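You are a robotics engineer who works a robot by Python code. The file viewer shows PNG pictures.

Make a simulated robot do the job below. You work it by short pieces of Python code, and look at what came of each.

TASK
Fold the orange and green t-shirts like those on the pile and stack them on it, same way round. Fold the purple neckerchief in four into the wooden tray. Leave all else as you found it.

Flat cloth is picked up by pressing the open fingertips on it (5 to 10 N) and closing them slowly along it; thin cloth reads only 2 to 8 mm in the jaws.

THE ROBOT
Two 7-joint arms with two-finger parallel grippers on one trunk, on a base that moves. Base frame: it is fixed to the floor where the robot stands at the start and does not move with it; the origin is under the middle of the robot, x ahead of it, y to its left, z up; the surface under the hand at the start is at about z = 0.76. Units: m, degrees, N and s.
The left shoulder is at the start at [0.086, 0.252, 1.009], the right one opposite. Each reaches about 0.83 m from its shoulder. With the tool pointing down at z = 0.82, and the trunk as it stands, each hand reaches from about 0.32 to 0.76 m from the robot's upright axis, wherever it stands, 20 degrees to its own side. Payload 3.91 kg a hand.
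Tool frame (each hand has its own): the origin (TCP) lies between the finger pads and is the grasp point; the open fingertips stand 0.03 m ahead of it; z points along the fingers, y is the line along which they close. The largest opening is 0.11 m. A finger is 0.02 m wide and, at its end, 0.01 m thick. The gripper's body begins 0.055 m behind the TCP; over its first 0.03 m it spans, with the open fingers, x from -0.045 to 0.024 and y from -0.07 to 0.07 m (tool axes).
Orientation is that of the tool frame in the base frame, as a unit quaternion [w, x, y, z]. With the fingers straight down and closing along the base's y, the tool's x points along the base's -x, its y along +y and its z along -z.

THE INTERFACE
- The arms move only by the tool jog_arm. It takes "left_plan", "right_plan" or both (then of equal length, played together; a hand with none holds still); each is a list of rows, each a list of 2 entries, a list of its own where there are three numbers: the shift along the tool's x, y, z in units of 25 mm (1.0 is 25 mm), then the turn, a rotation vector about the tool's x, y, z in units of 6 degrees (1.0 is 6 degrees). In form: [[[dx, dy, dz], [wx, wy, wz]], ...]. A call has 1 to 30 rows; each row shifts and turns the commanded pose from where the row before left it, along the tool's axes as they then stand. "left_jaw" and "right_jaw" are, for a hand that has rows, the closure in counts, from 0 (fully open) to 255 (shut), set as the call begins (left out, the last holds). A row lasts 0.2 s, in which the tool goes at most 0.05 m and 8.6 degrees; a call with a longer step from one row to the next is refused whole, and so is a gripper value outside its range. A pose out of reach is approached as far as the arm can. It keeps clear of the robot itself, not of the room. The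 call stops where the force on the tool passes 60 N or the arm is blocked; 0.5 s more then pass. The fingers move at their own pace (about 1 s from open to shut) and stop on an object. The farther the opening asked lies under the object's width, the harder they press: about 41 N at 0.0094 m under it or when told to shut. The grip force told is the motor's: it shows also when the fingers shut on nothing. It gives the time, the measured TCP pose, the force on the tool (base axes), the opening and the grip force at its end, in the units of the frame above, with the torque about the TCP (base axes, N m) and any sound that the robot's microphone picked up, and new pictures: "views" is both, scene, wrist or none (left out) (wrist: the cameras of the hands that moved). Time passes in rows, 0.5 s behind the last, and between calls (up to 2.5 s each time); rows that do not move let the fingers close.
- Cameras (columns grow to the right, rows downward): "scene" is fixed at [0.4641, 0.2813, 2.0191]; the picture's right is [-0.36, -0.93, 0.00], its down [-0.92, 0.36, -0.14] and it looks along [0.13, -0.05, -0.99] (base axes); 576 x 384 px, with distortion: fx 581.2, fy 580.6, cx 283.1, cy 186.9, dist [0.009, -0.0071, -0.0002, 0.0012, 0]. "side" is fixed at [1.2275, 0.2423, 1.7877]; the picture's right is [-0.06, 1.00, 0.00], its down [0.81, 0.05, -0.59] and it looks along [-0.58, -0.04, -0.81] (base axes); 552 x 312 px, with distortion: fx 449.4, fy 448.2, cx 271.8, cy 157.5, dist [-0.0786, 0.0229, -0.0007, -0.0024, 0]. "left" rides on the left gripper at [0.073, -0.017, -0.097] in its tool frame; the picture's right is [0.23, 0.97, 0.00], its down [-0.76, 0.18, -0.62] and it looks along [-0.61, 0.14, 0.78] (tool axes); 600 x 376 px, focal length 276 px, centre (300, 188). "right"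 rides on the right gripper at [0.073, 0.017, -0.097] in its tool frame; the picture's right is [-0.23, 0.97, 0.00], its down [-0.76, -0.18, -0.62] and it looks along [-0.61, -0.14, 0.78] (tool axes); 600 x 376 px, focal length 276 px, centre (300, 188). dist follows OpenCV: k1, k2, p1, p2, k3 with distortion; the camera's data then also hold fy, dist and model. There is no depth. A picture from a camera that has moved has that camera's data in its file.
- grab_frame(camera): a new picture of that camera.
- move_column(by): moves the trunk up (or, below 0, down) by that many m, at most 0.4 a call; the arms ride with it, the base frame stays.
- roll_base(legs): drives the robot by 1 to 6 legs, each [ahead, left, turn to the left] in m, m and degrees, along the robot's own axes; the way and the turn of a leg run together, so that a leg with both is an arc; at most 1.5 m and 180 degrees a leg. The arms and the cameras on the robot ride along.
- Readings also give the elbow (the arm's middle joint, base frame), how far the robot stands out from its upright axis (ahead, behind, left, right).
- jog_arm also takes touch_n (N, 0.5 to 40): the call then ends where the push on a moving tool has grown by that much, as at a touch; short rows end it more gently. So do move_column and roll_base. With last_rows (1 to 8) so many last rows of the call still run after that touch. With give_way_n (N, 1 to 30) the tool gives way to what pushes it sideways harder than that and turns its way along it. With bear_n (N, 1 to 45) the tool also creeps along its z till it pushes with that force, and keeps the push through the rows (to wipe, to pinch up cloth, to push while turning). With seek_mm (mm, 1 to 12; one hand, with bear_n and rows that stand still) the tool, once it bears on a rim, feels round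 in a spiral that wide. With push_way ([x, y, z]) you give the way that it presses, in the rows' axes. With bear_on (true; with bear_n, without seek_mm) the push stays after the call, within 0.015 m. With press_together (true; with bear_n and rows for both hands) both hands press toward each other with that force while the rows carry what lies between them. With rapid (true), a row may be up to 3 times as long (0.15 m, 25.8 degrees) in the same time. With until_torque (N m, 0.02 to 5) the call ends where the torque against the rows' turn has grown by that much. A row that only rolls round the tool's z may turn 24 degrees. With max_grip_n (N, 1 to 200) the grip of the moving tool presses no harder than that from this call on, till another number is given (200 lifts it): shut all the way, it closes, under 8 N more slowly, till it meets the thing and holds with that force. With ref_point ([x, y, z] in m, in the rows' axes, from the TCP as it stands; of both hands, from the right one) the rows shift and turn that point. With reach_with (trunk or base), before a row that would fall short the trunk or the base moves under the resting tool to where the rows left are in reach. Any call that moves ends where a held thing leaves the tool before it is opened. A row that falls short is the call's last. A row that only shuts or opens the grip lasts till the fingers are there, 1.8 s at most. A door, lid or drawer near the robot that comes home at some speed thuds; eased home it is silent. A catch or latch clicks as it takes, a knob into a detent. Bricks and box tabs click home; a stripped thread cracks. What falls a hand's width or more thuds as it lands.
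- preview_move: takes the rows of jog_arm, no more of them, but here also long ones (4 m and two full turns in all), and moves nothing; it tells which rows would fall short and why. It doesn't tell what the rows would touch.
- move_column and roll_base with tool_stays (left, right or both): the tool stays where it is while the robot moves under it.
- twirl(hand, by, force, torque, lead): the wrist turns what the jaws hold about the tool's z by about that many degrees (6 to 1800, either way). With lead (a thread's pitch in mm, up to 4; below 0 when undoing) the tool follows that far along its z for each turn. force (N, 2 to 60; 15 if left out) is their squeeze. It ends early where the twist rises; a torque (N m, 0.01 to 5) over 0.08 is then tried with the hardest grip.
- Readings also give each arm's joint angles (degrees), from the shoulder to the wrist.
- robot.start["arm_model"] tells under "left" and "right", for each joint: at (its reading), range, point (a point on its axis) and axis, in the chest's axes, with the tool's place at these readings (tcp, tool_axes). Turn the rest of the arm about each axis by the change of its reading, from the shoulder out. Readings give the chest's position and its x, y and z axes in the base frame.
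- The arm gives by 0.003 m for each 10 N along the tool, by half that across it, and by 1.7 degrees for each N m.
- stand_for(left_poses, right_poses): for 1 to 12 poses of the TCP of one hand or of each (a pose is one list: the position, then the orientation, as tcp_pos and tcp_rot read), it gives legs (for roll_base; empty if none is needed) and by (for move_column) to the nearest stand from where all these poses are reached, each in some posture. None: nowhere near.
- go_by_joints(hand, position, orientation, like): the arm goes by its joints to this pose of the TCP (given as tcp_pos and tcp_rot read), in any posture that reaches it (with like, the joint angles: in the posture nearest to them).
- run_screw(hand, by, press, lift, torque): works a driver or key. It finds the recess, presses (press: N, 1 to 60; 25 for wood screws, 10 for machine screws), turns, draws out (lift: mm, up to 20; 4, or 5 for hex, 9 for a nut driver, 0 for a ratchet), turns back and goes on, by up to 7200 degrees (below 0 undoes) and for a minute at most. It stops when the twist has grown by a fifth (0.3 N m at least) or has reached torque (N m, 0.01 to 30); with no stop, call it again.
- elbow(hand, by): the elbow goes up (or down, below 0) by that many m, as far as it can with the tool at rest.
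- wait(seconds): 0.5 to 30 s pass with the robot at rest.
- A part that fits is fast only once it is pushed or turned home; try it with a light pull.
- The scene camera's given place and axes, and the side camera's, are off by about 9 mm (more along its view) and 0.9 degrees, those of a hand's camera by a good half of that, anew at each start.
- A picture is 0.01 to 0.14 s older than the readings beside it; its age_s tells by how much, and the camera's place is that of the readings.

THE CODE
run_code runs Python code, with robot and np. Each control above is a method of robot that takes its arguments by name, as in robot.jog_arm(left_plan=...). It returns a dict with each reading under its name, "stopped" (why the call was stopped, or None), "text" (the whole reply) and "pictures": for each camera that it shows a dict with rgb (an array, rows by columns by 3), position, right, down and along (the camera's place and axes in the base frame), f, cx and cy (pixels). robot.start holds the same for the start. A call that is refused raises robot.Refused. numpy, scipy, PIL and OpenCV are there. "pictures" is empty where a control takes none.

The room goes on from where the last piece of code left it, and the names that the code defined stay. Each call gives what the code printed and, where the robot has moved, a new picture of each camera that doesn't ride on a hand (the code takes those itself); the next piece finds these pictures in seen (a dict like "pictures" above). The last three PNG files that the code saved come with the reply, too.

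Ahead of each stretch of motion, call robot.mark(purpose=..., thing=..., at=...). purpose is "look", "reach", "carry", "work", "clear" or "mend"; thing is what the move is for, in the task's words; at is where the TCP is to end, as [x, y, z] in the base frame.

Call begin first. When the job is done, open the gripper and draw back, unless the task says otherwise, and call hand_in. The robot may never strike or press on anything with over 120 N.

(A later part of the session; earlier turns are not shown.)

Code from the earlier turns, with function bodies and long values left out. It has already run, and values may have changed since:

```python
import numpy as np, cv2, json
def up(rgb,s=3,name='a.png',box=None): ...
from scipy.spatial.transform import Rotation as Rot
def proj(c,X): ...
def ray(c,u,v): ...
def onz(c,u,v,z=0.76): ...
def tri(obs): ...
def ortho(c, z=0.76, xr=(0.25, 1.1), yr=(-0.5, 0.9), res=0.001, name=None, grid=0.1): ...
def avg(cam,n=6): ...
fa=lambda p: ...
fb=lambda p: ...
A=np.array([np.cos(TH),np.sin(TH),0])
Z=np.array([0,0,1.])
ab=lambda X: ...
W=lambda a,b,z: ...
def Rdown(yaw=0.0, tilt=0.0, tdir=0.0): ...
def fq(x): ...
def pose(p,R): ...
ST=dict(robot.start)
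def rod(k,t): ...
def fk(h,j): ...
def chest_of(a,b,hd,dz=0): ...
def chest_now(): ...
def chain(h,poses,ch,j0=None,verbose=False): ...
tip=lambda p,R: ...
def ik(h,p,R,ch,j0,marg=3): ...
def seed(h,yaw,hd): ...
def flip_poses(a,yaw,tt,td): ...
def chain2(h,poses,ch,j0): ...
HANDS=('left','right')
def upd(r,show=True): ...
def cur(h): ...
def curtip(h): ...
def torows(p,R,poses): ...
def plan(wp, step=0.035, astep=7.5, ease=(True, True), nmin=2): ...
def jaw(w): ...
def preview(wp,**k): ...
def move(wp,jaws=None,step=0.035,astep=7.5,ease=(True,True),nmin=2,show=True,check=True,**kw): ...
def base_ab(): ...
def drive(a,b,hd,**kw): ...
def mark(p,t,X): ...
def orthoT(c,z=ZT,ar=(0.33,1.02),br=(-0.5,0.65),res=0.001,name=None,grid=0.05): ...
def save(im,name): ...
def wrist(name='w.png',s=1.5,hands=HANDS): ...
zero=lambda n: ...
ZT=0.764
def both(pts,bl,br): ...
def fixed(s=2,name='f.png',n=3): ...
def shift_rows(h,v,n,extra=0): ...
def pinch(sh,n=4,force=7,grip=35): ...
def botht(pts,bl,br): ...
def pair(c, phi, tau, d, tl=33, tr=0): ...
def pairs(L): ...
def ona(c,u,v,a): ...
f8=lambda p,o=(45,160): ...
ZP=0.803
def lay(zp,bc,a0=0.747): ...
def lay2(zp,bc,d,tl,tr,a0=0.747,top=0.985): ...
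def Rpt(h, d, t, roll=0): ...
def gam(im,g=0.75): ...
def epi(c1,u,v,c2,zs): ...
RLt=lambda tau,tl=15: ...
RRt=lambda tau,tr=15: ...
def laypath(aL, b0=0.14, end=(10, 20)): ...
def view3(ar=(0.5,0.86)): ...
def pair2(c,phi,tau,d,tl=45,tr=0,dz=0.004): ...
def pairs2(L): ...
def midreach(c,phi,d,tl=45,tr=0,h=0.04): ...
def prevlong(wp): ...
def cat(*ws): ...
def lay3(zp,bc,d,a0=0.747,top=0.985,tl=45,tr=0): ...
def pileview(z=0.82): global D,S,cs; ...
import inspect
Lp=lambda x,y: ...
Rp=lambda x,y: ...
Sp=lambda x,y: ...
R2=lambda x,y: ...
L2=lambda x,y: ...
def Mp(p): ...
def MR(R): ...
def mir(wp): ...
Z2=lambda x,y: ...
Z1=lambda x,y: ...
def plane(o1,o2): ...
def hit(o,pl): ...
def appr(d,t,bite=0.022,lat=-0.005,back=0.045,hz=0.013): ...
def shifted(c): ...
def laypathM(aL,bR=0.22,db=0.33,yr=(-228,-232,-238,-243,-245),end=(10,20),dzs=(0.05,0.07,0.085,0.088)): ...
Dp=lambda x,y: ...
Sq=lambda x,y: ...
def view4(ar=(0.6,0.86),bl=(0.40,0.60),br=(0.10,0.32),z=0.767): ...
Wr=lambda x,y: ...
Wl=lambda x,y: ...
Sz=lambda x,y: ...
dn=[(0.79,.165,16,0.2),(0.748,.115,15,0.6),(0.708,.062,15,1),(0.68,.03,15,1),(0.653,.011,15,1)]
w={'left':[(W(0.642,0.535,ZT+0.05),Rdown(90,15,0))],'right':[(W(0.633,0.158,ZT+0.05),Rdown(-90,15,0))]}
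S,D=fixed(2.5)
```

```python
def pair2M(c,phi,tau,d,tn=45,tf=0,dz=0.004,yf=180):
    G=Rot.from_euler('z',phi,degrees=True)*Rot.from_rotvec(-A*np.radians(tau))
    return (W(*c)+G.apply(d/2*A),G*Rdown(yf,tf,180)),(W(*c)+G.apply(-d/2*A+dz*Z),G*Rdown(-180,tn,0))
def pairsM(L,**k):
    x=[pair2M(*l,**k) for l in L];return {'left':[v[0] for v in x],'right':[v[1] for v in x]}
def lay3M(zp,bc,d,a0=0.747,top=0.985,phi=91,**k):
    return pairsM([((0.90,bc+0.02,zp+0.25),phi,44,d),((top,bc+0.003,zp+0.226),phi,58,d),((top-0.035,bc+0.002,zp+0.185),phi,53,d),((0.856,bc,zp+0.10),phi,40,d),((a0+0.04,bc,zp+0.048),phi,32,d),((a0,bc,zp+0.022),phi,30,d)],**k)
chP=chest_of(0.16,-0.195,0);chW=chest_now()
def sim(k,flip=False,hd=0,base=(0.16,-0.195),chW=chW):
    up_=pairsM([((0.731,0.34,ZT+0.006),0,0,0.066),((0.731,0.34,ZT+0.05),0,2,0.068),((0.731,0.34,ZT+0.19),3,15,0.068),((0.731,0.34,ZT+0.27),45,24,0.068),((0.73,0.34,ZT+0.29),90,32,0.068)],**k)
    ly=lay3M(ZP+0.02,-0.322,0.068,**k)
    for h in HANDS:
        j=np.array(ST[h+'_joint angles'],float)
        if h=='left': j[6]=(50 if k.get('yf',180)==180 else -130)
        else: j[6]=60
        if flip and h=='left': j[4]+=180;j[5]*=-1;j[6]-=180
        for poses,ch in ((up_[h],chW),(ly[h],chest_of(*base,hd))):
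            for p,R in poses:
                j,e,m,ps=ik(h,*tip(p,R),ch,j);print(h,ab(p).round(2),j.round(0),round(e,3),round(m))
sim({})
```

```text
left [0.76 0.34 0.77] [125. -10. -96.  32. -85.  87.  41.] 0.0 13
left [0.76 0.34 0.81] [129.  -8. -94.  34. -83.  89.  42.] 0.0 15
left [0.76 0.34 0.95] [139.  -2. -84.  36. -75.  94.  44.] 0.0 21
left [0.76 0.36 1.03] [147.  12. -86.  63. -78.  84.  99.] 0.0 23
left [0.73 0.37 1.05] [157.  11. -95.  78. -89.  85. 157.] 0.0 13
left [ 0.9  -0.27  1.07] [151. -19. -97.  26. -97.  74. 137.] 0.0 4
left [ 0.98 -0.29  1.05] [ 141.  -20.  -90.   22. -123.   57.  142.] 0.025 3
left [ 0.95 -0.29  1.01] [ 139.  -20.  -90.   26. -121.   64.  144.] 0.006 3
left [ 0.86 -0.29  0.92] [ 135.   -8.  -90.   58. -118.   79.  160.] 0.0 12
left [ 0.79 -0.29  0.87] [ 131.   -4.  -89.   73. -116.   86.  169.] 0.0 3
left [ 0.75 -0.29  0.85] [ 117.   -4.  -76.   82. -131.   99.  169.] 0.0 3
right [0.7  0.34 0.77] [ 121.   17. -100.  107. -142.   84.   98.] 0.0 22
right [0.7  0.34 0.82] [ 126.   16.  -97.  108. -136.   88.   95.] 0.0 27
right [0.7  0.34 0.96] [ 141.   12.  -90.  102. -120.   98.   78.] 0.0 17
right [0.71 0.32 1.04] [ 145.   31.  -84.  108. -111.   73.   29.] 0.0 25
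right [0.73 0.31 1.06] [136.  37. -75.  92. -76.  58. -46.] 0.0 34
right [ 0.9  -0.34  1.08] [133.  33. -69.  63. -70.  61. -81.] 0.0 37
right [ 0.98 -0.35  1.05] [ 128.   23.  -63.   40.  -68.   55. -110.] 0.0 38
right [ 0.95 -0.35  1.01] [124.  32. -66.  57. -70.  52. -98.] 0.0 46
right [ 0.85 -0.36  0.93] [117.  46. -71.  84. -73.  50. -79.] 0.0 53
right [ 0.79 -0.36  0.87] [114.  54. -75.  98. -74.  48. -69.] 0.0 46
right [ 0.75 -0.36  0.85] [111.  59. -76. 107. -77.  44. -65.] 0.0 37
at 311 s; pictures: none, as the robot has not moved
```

```python
def sim2(k,hd=0,base=(0.16,-0.195),work=None,top=0.985,verbose=False):
    chW=chest_now() if work is None else chest_of(*work)
    up_=pairsM([((0.731,0.34,ZT+0.006),0,0,0.066),((0.731,0.34,ZT+0.05),0,2,0.068),((0.731,0.34,ZT+0.19),3,15,0.068),((0.731,0.34,ZT+0.27),45,24,0.068),((0.73,0.34,ZT+0.29),90,32,0.068)],**k)
    ly=lay3M(ZP+0.02,-0.322,0.068,top=top,**k);out=[]
    for h in HANDS:
        j=np.array(ST[h+'_joint angles'],float);j[6]=50 if h=='left' else 60;E=[];J=[]
        for poses,ch in ((up_[h],chW),(ly[h],chest_of(*base,hd))):
            for p,R in poses:
                j,e,m,ps=ik(h,*tip(p,R),ch,j);E.append(int(e*1000));J.append(j.copy())
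                if verbose: print(h,ab(p).round(2),j.round(0),round(e,3),round(m))
        J=np.array(J);out.append((h,E,'j2min',int(J[:,1].min()),'j4',int(J[:,3].min()),int(J[:,3].max()),'j6',int(J[:,5].max()),'j7',int(np.abs(J[:,6]).max())))
    return out
for k in (dict(tf=0,tn=45),dict(tf=10,tn=38),dict(tf=20,tn=28)):
    for hd,work in ((0,None),(-10,None),(0,(0.17,0.28,0))):
        print(k,hd,work)
        for o in sim2(k,hd,work=work): print('   ',o)
```

```text
{'tf': 0, 'tn': 45} 0 None
    ('left', [0, 0, 0, 0, 0, 0, 24, 5, 0, 0, 0], 'j2min', -20, 'j4', 22, 82, 'j6', 98, 'j7', 169)
    ('right', [0, 0, 0, 0, 0, 0, 0, 0, 0, 0, 0], 'j2min', 11, 'j4', 39, 108, 'j6', 98, 'j7', 109)
{'tf': 0, 'tn': 45} -10 None
    ('left', [0, 0, 0, 0, 0, 0, 0, 0, 0, 0, 0], 'j2min', -9, 'j4', 32, 94, 'j6', 110, 'j7', 169)
    ('right', [0, 0, 0, 0, 0, 0, 23, 0, 0, 0, 0], 'j2min', 2, 'j4', 19, 108, 'j6', 98, 'j7', 120)
{'tf': 0, 'tn': 45} 0 (0.17, 0.28, 0)
    ('left', [0, 0, 0, 0, 0, 0, 24, 5, 0, 0, 0], 'j2min', -20, 'j4', 22, 101, 'j6', 98, 'j7', 169)
    ('right', [0, 0, 0, 0, 0, 0, 0, 0, 0, 0, 0], 'j2min', -1, 'j4', 39, 112, 'j6', 106, 'j7', 109)
{'tf': 10, 'tn': 38} 0 None
    ('left', [24, 20, 16, 0, 0, 0, 8, 0, 0, 0, 0], 'j2min', -20, 'j4', 5, 89, 'j6', 102, 'j7', 169)
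    ('right', [0, 0, 0, 0, 0, 0, 0, 0, 0, 0, 0], 'j2min', 10, 'j4', 49, 109, 'j6', 98, 'j7', 96)
{'tf': 10, 'tn': 38} -10 None
    ('left', [24, 20, 16, 0, 0, 0, 0, 0, 0, 0, 0], 'j2min', -20, 'j4', 5, 101, 'j6', 102, 'j7', 169)
    ('right', [0, 0, 0, 0, 0, 0, 9, 0, 0, 0, 0], 'j2min', 0, 'j4', 19, 103, 'j6', 98, 'j7', 114)
{'tf': 10, 'tn': 38} 0 (0.17, 0.28, 0)
    ('left', [0, 0, 0, 0, 0, 0, 8, 0, 0, 0, 0], 'j2min', -20, 'j4', 16, 104, 'j6', 98, 'j7', 169)
    ('right', [0, 0, 0, 0, 0, 0, 0, 0, 0, 0, 0], 'j2min', -1, 'j4', 49, 109, 'j6', 105, 'j7', 103)
{'tf': 20, 'tn': 28} 0 None
    ('left', [50, 49, 45, 24, 107, 35, 22, 41, 94, 133, 160], 'j2min', -20, 'j4', 5, 5, 'j6', 110, 'j7', 108)
    ('right', [0, 0, 0, 0, 0, 0, 0, 0, 0, 0, 0], 'j2min', 7, 'j4', 57, 112, 'j6', 100, 'j7', 85)
{'tf': 20, 'tn': 28} -10 None
    ('left', [50, 49, 45, 24, 107, 65, 40, 63, 112, 146, 171], 'j2min', -20, 'j4', 5, 5, 'j6', 110, 'j7', 120)
    ('right', [0, 0, 0, 0, 0, 0, 0, 0, 0, 0, 0], 'j2min', 3, 'j4', 29, 102, 'j6', 100, 'j7', 96)
{'tf': 20, 'tn': 28} 0 (0.17, 0.28, 0)
    ('left', [0, 0, 0, 0, 0, 0, 0, 0, 0, 0, 0], 'j2min', -14, 'j4', 21, 106, 'j6', 107, 'j7', 169)
    ('right', [0, 0, 0, 0, 0, 0, 0, 0, 0, 0, 0], 'j2min', -3, 'j4', 57, 112, 'j6', 105, 'j7', 97)
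at 311 s; pictures: none, as the robot has not moved
```

```python
for o in sim2(dict(tf=0,tn=45),-5,top=0.97): print(o)
ac,bm,phi=0.732,0.340,-1.5
(pl,Rl),(pr,Rr)=pair2M((ac,bm,ZT+0.045),phi,0,0.072)
w={'left':[(W(0.735,0.45,ZT+.08),Rdown(140,6,0)),(pl,Rl)],'right':[(W(0.655,0.24,ZT+.08),Rdown(-145,36,0)),(pr,Rr)]}
preview(w)
mark('reach','green t-shirt',W(ac,bm,ZT))
move(w,jaws={'left':0.05,'right':0.05})
cs=wrist();S,D=fixed(2.5)
save(np.hstack([orthoT(cs['left'],0.775,ar=(0.6,0.86),br=(0.22,0.46),res=0.0005,grid=0.02),orthoT(cs['right'],0.775,ar=(0.6,0.86),br=(0.22,0.46),res=0.0005,grid=0.02)]),'o.png');wrist()
```

```text
('left', [0, 0, 0, 0, 0, 0, 0, 0, 0, 0, 0], 'j2min', -13, 'j4', 29, 88, 'j6', 105, 'j7', 168)
('right', [0, 0, 0, 0, 0, 0, 0, 0, 0, 0, 0], 'j2min', 11, 'j4', 34, 108, 'j6', 98, 'j7', 112)
rows 15 every row is in reach
t=314.3 stopped=None
 left tip(ab) [0.7692 0.3387 0.8096] w 0.0500 g 0 F(ab) [-0.3  0.7  0.2] j [128 -13 -96  25 -82  90  37]
 right tip(ab) [0.6965 0.3401 0.813 ] w 0.0502 g 0 F(ab) [-0.2  0.   0.7] j [ 117   16  -88  108 -143   93   91]
  left joints allow a turn about the tool's z of: [210.0, -130.0]
  right joints allow a turn about the tool's z of: [100.0, -20.0]
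  stops so far: 1
at 314 s; pictures: scene, side, fd.png, o.png, w.png
```

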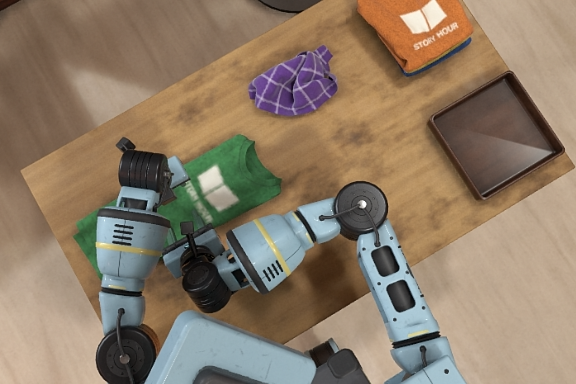

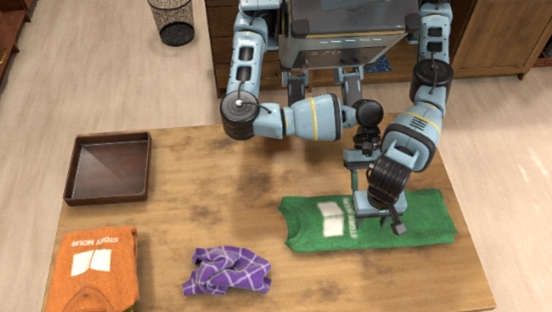

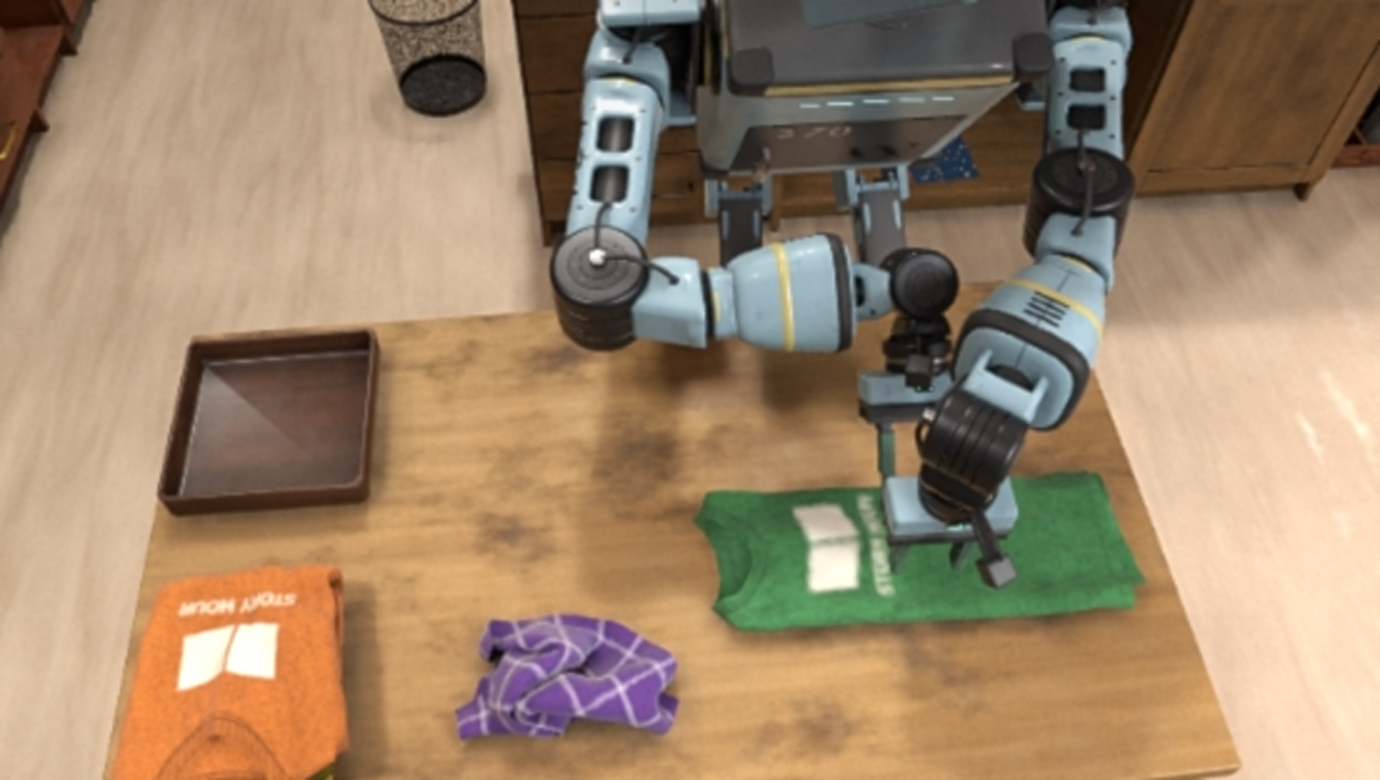

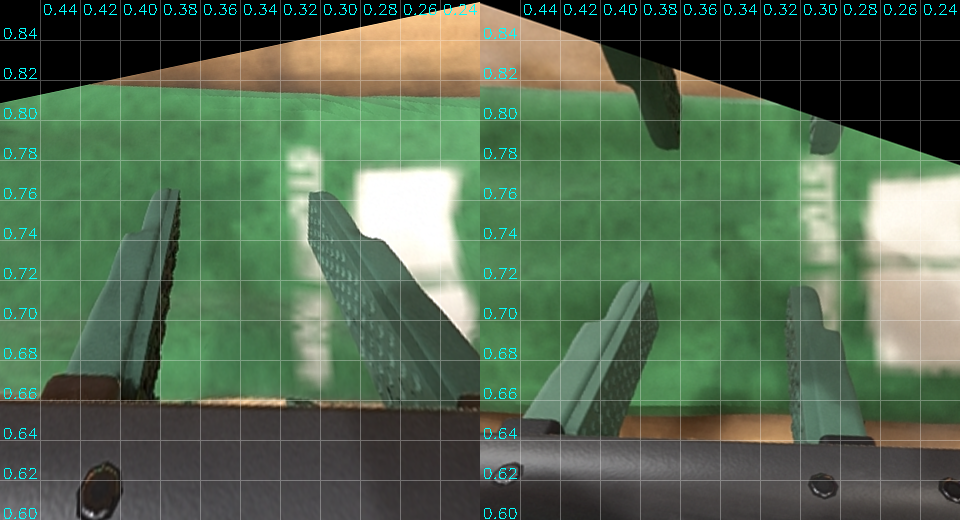

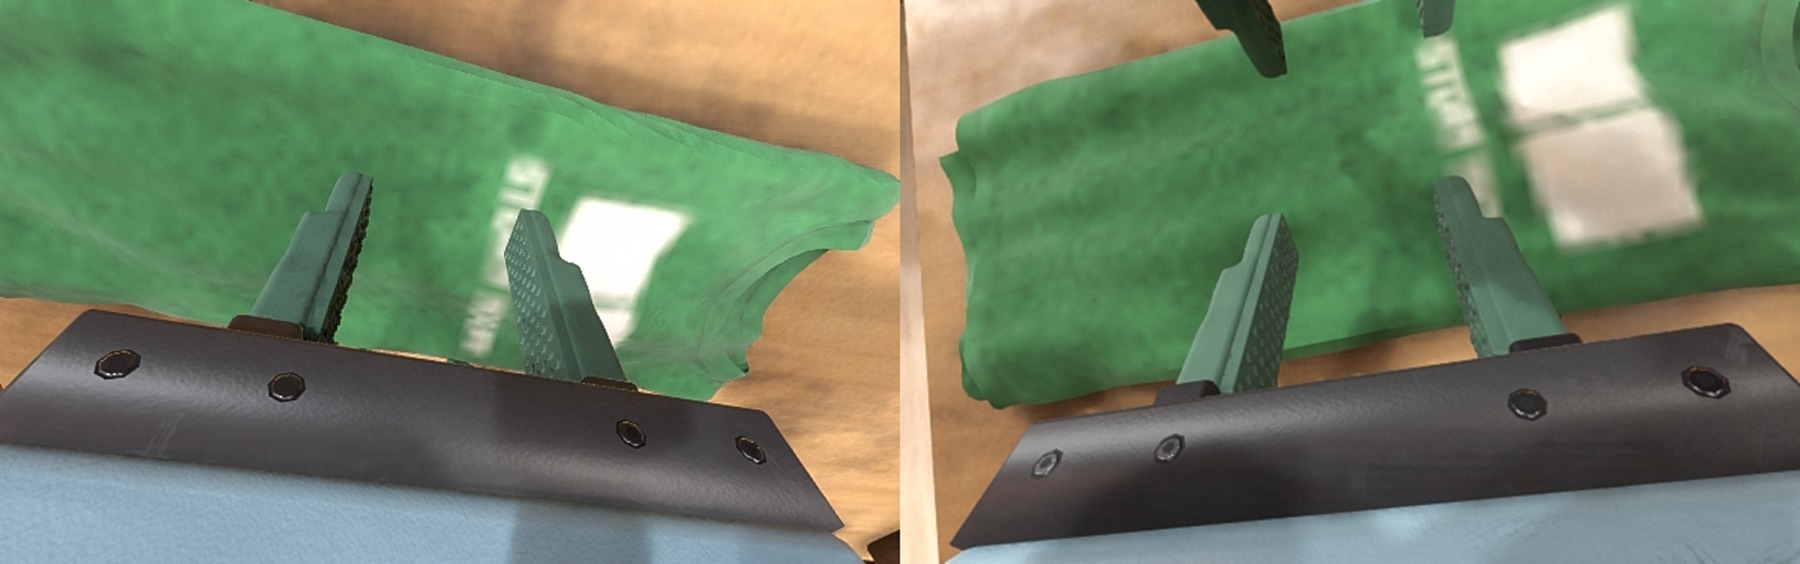

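```python
ac=0.733
move(pairsM([((ac,bm,ZT+0.008),phi,0,0.066)],dz=0.005),step=0.015,show=False)
pinch({'left':0*A,'right':0*A},force=8)
cs=wrist()
```

```text
press [(array([0.7656, 0.3397, 0.766 ]), 7.9), (array([0.703 , 0.3417, 0.7744]), 2.8)]
t=319.4 stopped=None
 left tip(ab) [0.7661 0.3397 0.7664] w 0.0056 g 39 F(ab) [0.2 0.8 7.8] j [125 -11 -97  29 -84  86  38]
 right tip(ab) [0.7073 0.3416 0.7731] w 0.0046 g 42 F(ab) [-2.7  0.9 10.1] j [ 113   16  -91  104 -148   89   91]
  left_mean force: [0.1, 0.31, 8.15]
  right_mean force: [-1.67, 0.48, 8.65]
  left joints allow a turn about the tool's z of: [210.0, -130.0]
  right joints allow a turn about the tool's z of: [100.0, -260.0]
  stops so far: 1
at 320 s; pictures: scene, side, w.png
```

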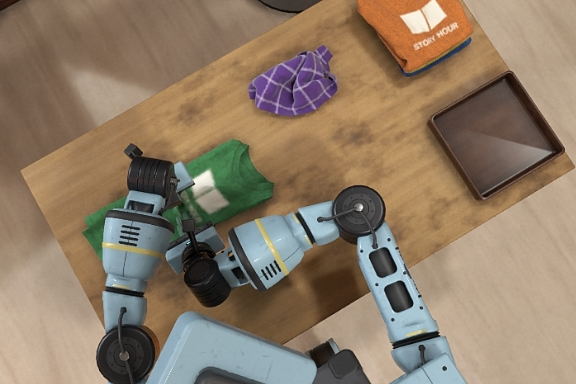

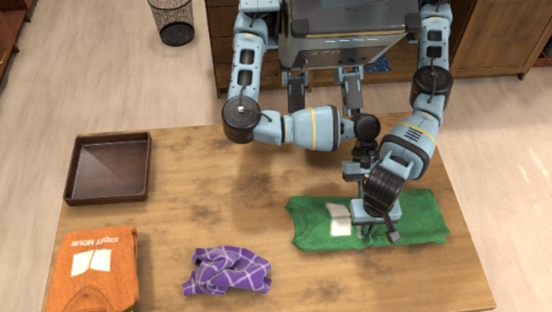

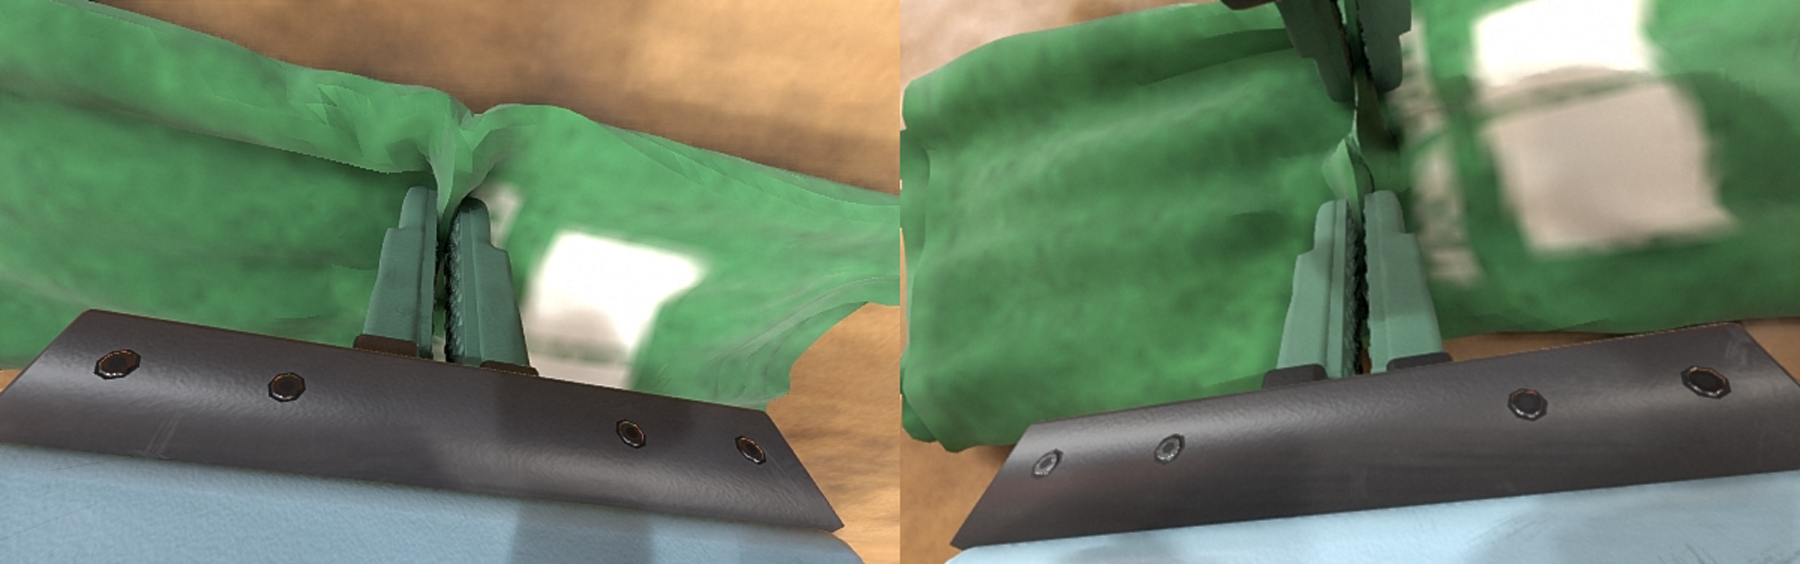

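```python
d1=0.065;c0=0.736
w=pairsM([((c0,bm,ZT+0.05),phi,2,d1),((c0,bm,ZT+0.19),3,15,d1),((c0,bm,ZT+0.27),45,24,d1),((0.73,0.33,ZT+0.30),90,36,d1)])
preview(w,step=0.028,astep=6.5)
mark('carry','green t-shirt',W(0.73,0.33,ZT+0.30))
move(w,step=0.028,astep=6.5)
S,D=fixed(2.5);cs=wrist()
```

```text
rows 22 every row is in reach
t=327.2 stopped=None
 left tip(ab) [0.7309 0.3634 1.0591] w 0.0054 g 38 F(ab) [-0.1 -0.1 -0.2] j [155  11 -92  80 -95  86 160]
 right tip(ab) [0.7323 0.2979 1.0626] w 0.0043 g 41 F(ab) [-0.5  0.2  0.6] j [129  36 -63  93 -84  64 -46]
  left joints allow a turn about the tool's z of: [330.0, -10.0]
  right joints allow a turn about the tool's z of: [220.0, -120.0]
  stops so far: 1
at 328 s; pictures: scene, side, fs.png, fd.png, w.png
```

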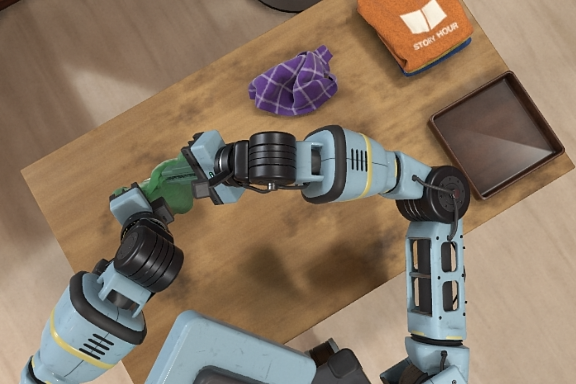

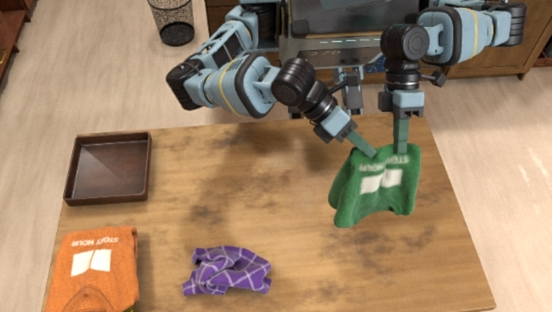

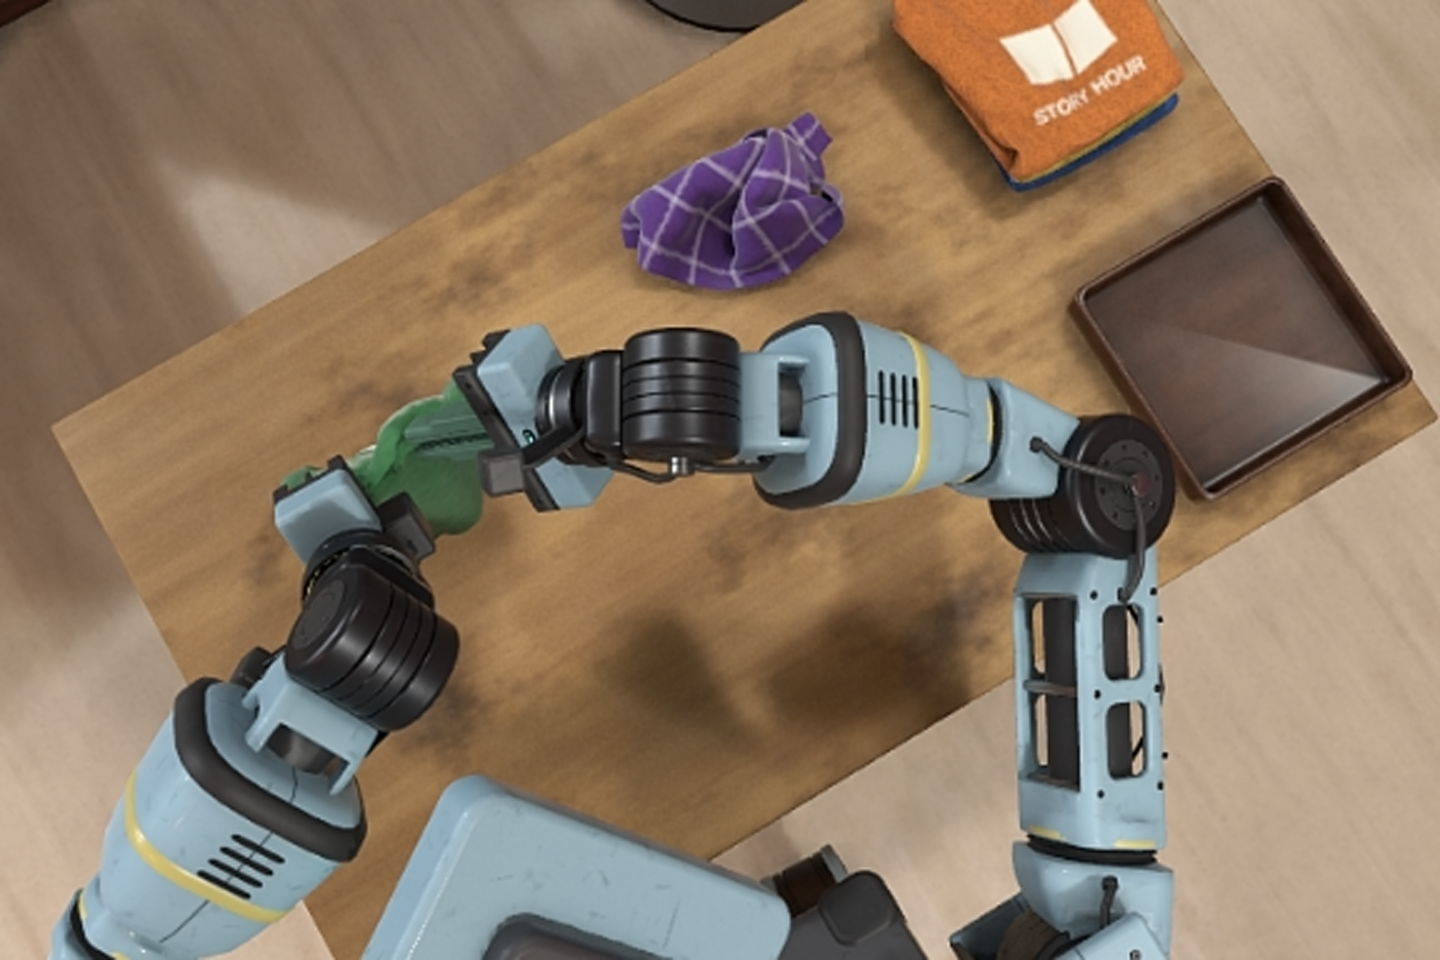

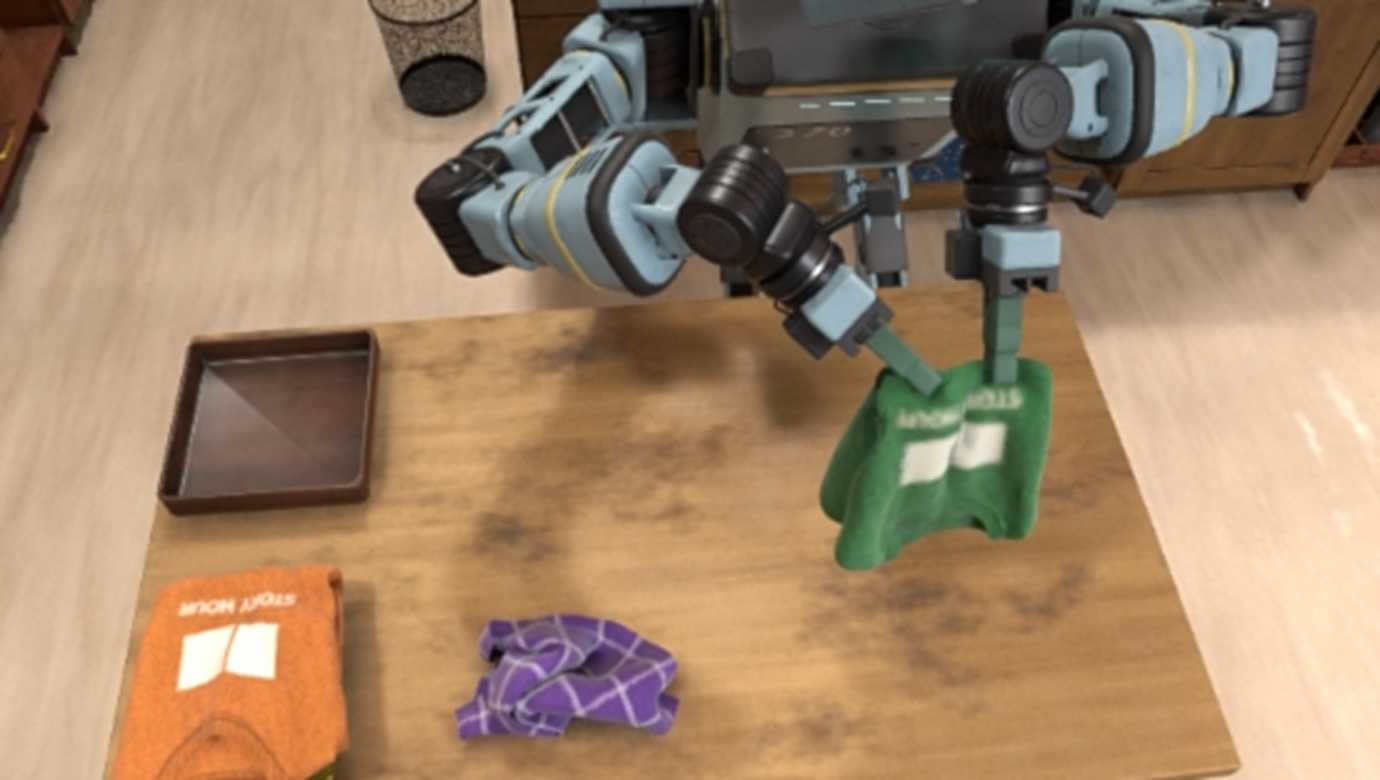

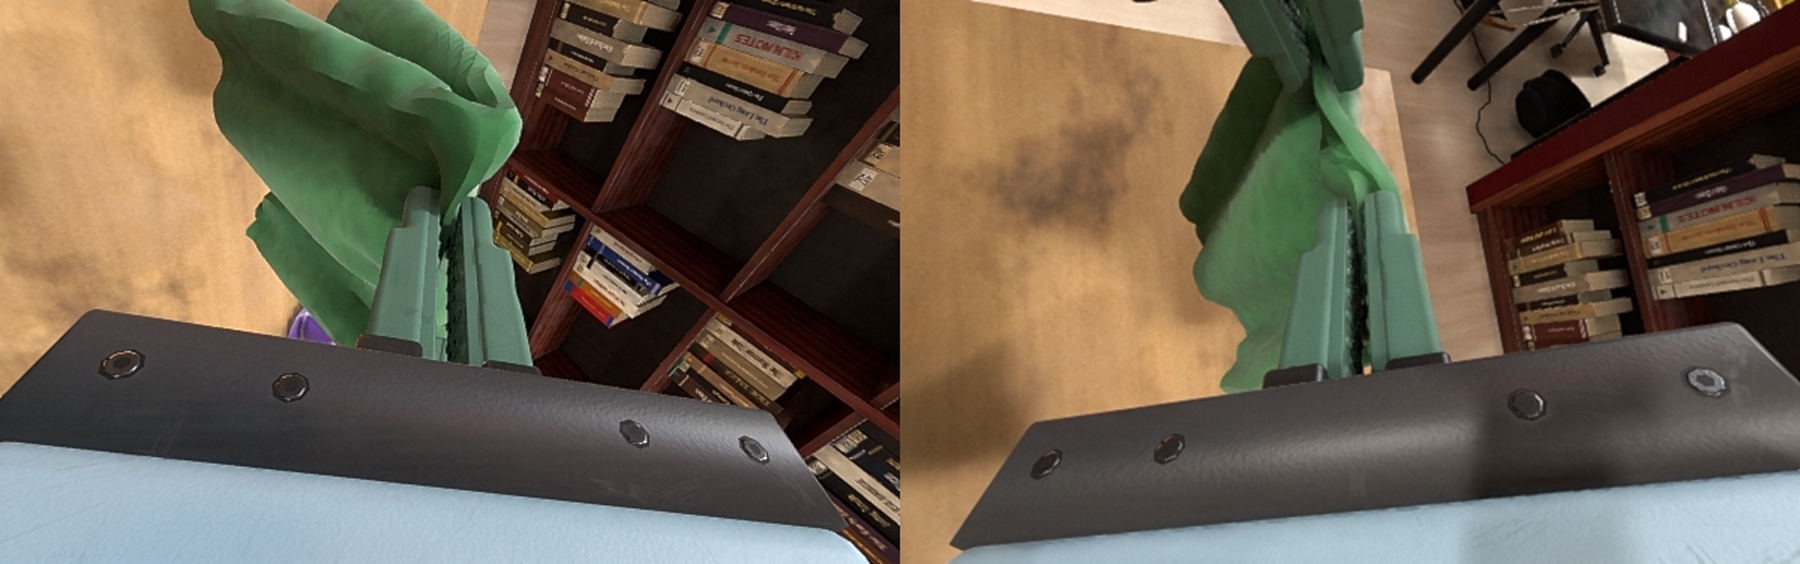

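```python
D=avg('side',8);S=avg('scene',6)
up(gam(D['rgb'],0.75),12,'a.png',(315,130,435,240))
up(gam(S['rgb'],0.75),12,'b.png',(95,135,215,235))
for z in (0.86,0.88):
    print([ab(onz(*Dp(x,y),z)).round(3) for x,y in ((838,560),(1035,530),(822,500))])
print([ab(onz(*Dp(x,y),1.05)).round(3) for x,y in ((880,375),(1050,368))])
```

```text
[array([0.785, 0.237, 0.86 ]), array([0.772, 0.429, 0.86 ]), array([0.72 , 0.233, 0.86 ])]
[array([0.795, 0.233, 0.88 ]), array([0.782, 0.421, 0.88 ]), array([0.731, 0.229, 0.88 ])]
[array([0.715, 0.262, 1.05 ]), array([0.721, 0.406, 1.05 ])]
at 328 s; pictures: a.png, b.png
```

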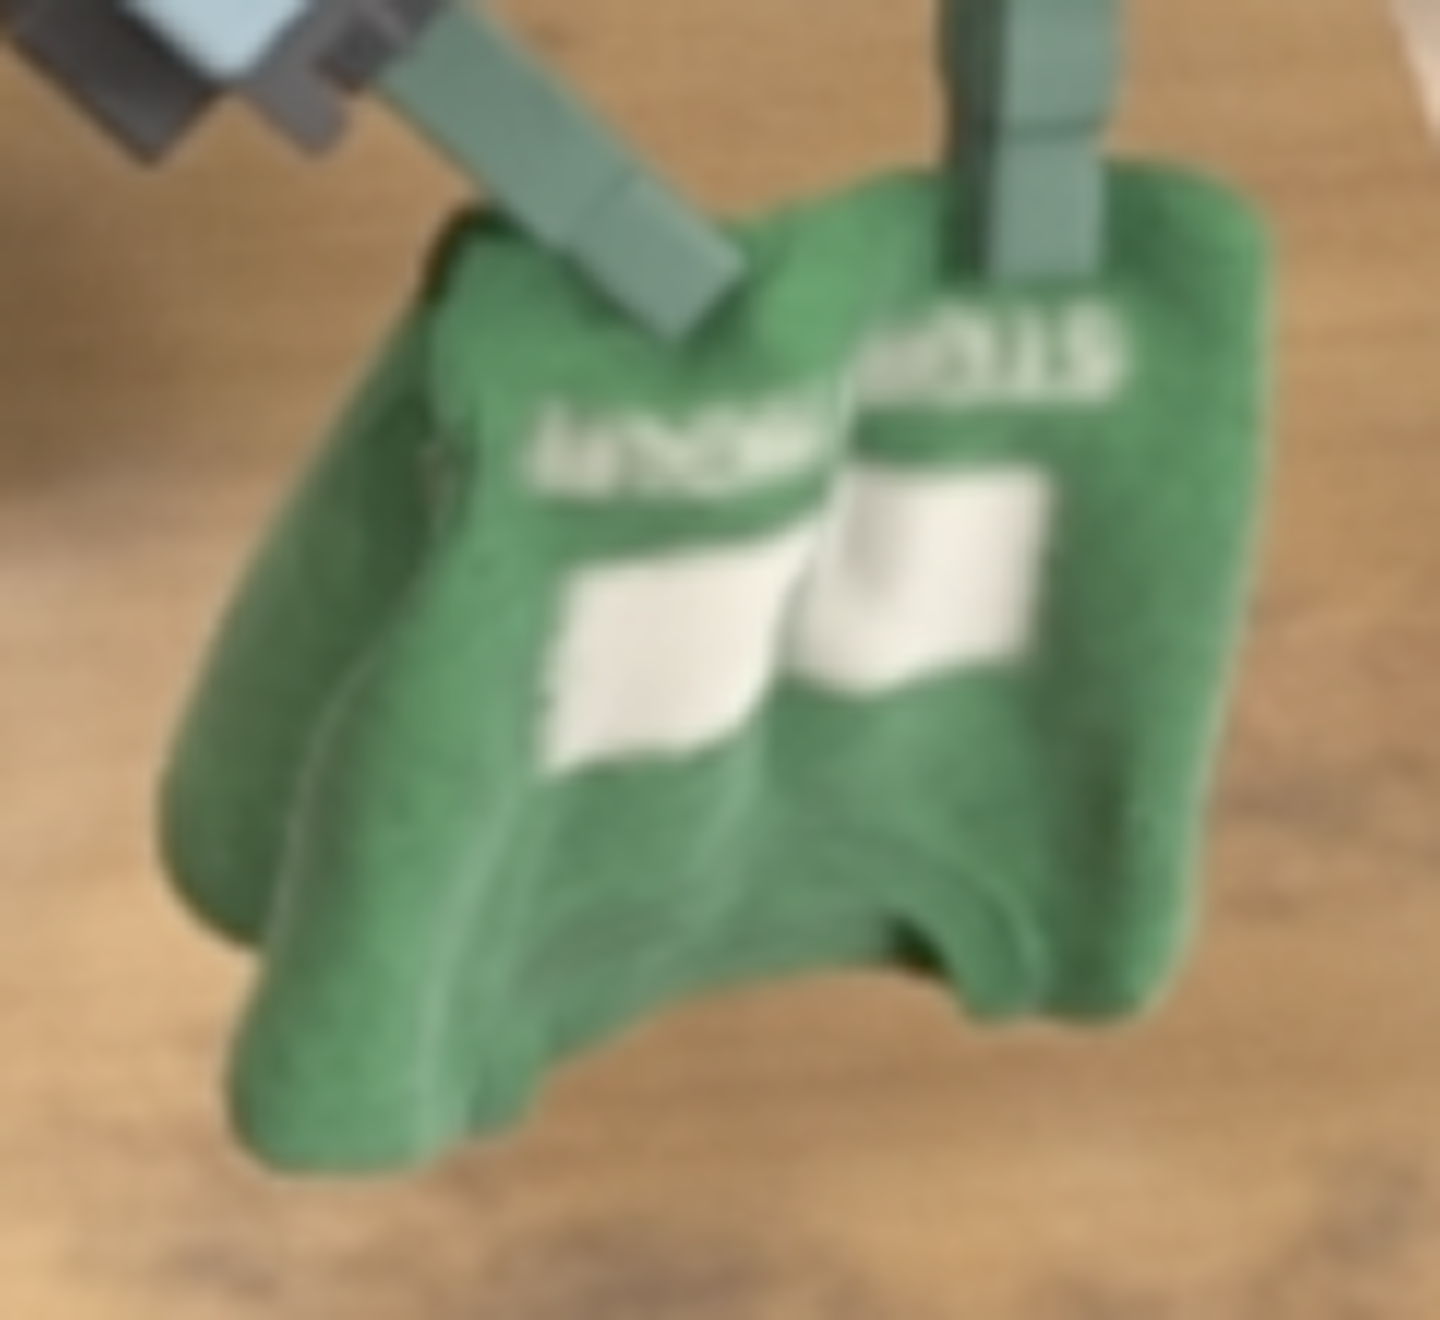

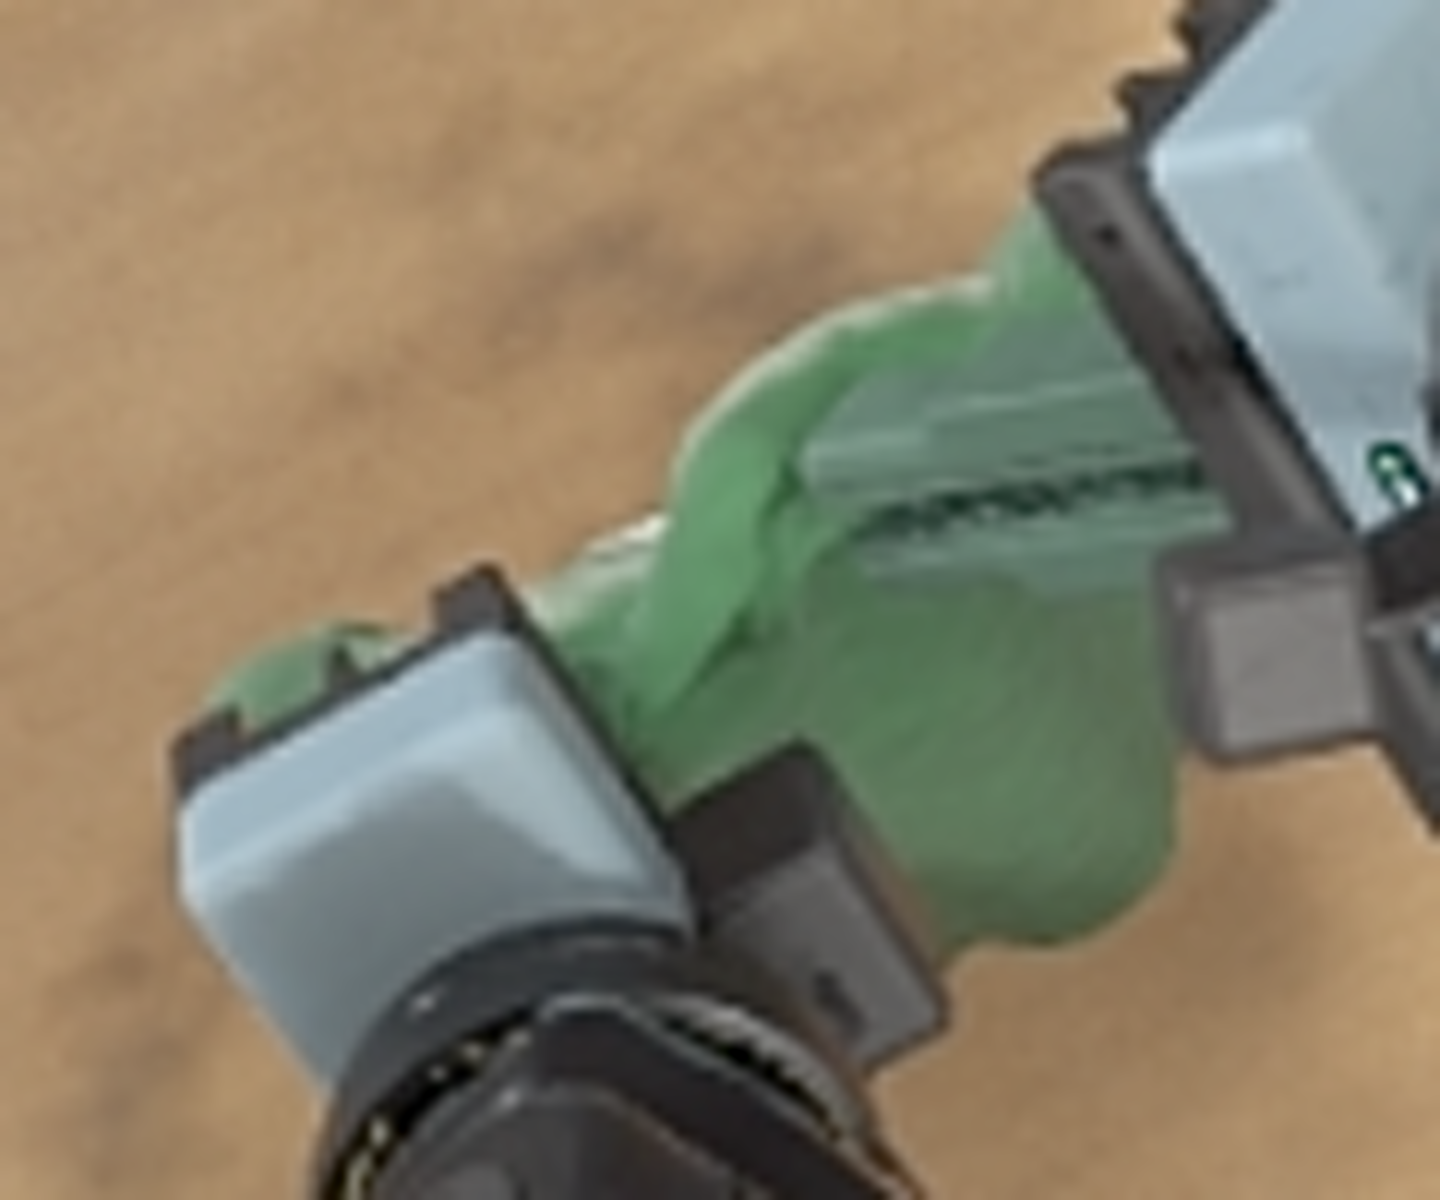

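```python
def blob(c,box):
    im=c['rgb'][box[1]:box[3],box[0]:box[2]].astype(float);m=np.clip((im[...,2]-110)/60,0,1)
    n,lab,st,cen=cv2.connectedComponentsWithStats((m>0.5).astype(np.uint8));k=[i for i in range(1,n) if st[i,4]>120]
    mm=cv2.dilate(np.isin(lab,k).astype(np.uint8),np.ones((3,3)))*m;yy,xx=np.mgrid[:m.shape[0],:m.shape[1]]
    return (c,box[0]+(xx*mm).sum()/mm.sum(),box[1]+(yy*mm).sum()/mm.sum())
o=[blob(S,(395,0,450,36)),blob(D,(66,247,118,280))];print([x[1:] for x in o]);X,e=tri(o);print(ab(X),e)
for n,o in dict(bl=[Sq(1027,86),Dp(277,622)],tl=[Sq(1000,38),Dp(276,678)],br=[Sq(1117,40),Dp(183,632)]).items():
    X,e=tri(o);print(n,ab(X).round(3),np.round(e,3))
for n,(x,y) in dict(nl=(340,568),nr=(160,590),fl=(350,748)).items(): print(n,ab(onz(*Dp(x,y),0.822)).round(3))
```

```text
[(np.float64(424.0717429312112), np.float64(17.471373163722596)), (np.float64(90.95756340002549), np.float64(261.0296503971794))]
[ 0.81309527 -0.32740014  0.8268776 ] [3.4451588630489206e-05, 3.4451588630304776e-05]
bl [ 0.792 -0.279  0.841] [0.002 0.002]
tl [ 0.843 -0.281  0.833] [0.002 0.002]
br [ 0.791 -0.37   0.832] [0.001 0.001]
nl [ 0.731 -0.233  0.822]
nr [ 0.74  -0.404  0.822]
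fl [ 0.909 -0.21   0.822]
at 328 s; pictures: none, as the robot has not moved
```

```python
d1=0.072;zp=0.828
mark('carry','green t-shirt',W(0.747,-0.32,zp+0.022))
move(pairsM([((0.745,0.30,zp+0.27),91,42,d1)]),step=0.025,show=False)
drive(0.158,-0.193,-5)
ly=lay3M(zp,-0.32,d1,top=0.972)
for i in range(1,7):
    preview({h:ly[h][:i] for h in HANDS},step=0.024)
```

```text
t=334.6 stopped=None
 left tip(ab) [ 0.7907 -0.269   1.0987] w 0.0054 g 38 F(ab) [-0.2  0.  -0.2] j [ 155    5  -87   73 -102   88  158]
 right tip(ab) [ 0.7823 -0.3404  1.1008] w 0.0043 g 41 F(ab) [-0.3  0.5  0.9] j [131  39 -61  91 -82  64 -54]
  stops so far: 1
base [ 0.159 -0.191 -5.2  ] [0.65, 0.32, 0.32, 0.52]
rows 7 every row is in reach
rows 10 left hand would fall short: row 8, 9, 10 (row 8: the arm would meet the robot's body; short by 0.01 m and 2.0 degrees; the last pose is in reach with the trunk moved by 0.1 m; with reach_with the robot looks for a place from which the rows are in reach)
rows 12 left hand would fall short: row 7, 8 (row 7: the arm would meet the robot's body; short by 0.01 m and 1.0 degrees; another posture of the arm reaches the last pose; with reach_with the robot looks for a place from which the rows are in reach)
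rows 17 left hand would fall short: row 7, 8 (row 7: the arm would meet the robot's body; short by 0.008 m and 1.0 degrees; another posture of the arm reaches the last pose; with reach_with the robot looks for a place from which the rows are in reach)
rows 21 left hand would fall short: row 7, 8 (row 7: the arm would meet the robot's body; short by 0.004 m and 1.0 degrees; another posture of the arm reaches the last pose; with reach_with the robot looks for a place from which the rows are in reach)
rows 22 left hand would fall short: row 7, 8, 22 (row 7: the arm would meet the robot's body; short by 0.014 m and 2.0 degrees; another posture of the arm reaches the last pose; with reach_with the robot looks for a place from which the rows are in reach)
at 335 s; pictures: scene, side
```

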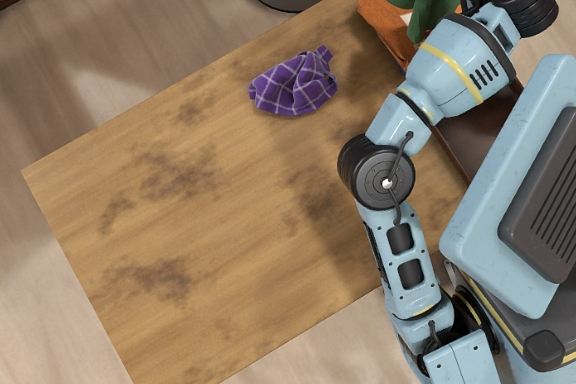

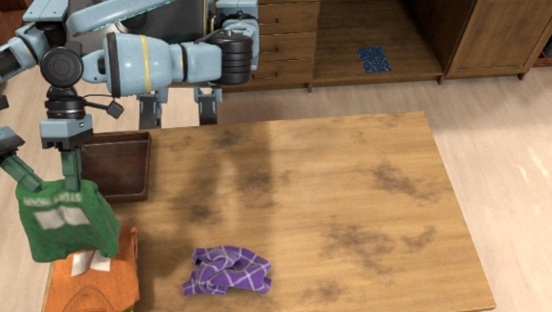

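```python
def lay4(tfs,taus=(46,58,53,42,35,33),top=0.972,a0=0.747,bc=-0.32,yaws=(0,0,0,0,0,0)):
    C=[(0.90,bc+0.008,zp+0.25),(top,bc+0.003,zp+0.226),(top-0.03,bc+0.002,zp+0.185),(0.852,bc,zp+0.10),(a0+0.04,bc,zp+0.048),(a0,bc,zp+0.022)]
    x=[pair2M(c,91,t,d1,tn=45,tf=f,yf=180+y) for c,t,f,y in zip(C,taus,tfs,yaws)]
    return {'left':[v[0] for v in x],'right':[v[1] for v in x]}
for tfs in ((6,8,8,6,4,4),(8,12,12,8,5,3),(8,12,10,4,0,0)):
  for yaws in ((0,0,0,0,0,0),(0,0,0,0,-5,-10)):
    print(tfs,yaws,end=' ');preview(lay4(tfs,yaws=yaws),step=0.022)
```

```text
(6, 8, 8, 6, 4, 4) (0, 0, 0, 0, 0, 0) rows 24 every row is in reach
(6, 8, 8, 6, 4, 4) (0, 0, 0, 0, -5, -10) rows 24 every row is in reach
(8, 12, 12, 8, 5, 3) (0, 0, 0, 0, 0, 0) rows 24 every row is in reach
(8, 12, 12, 8, 5, 3) (0, 0, 0, 0, -5, -10) rows 24 every row is in reach
(8, 12, 10, 4, 0, 0) (0, 0, 0, 0, 0, 0) rows 24 every row is in reach
(8, 12, 10, 4, 0, 0) (0, 0, 0, 0, -5, -10) rows 24 every row is in reach
at 336 s; pictures: scene, side
```

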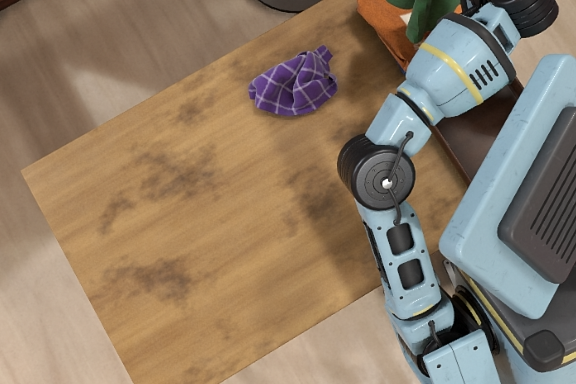

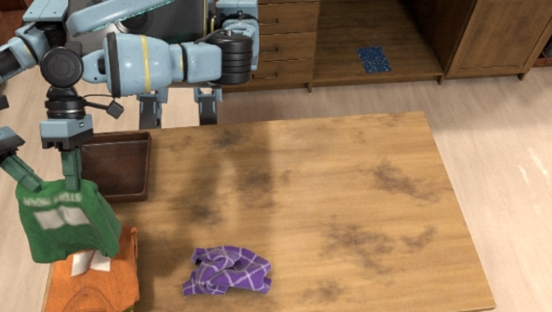

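```python
move(lay4((6,8,8,6,4,4)),step=0.022)
pileview(0.845)
```

```text
t=341.1 stopped=None
 left tip(ab) [ 0.7471 -0.2849  0.8498] w 0.0054 g 38 F(ab) [ 0.1 -0.7  0.2] j [ 115    6  -74   93 -133   99  172]
 right tip(ab) [ 0.7449 -0.3565  0.8524] w 0.0041 g 41 F(ab) [-0.   0.6  0.9] j [104  49 -66 103 -83  50 -66]
  left joints allow a turn about the tool's z of: [360.0, -20.0]
  right joints allow a turn about the tool's z of: [240.0, -100.0]
  stops so far: 1
at 344 s; pictures: scene, side, o.png, w.png, fd.png
```

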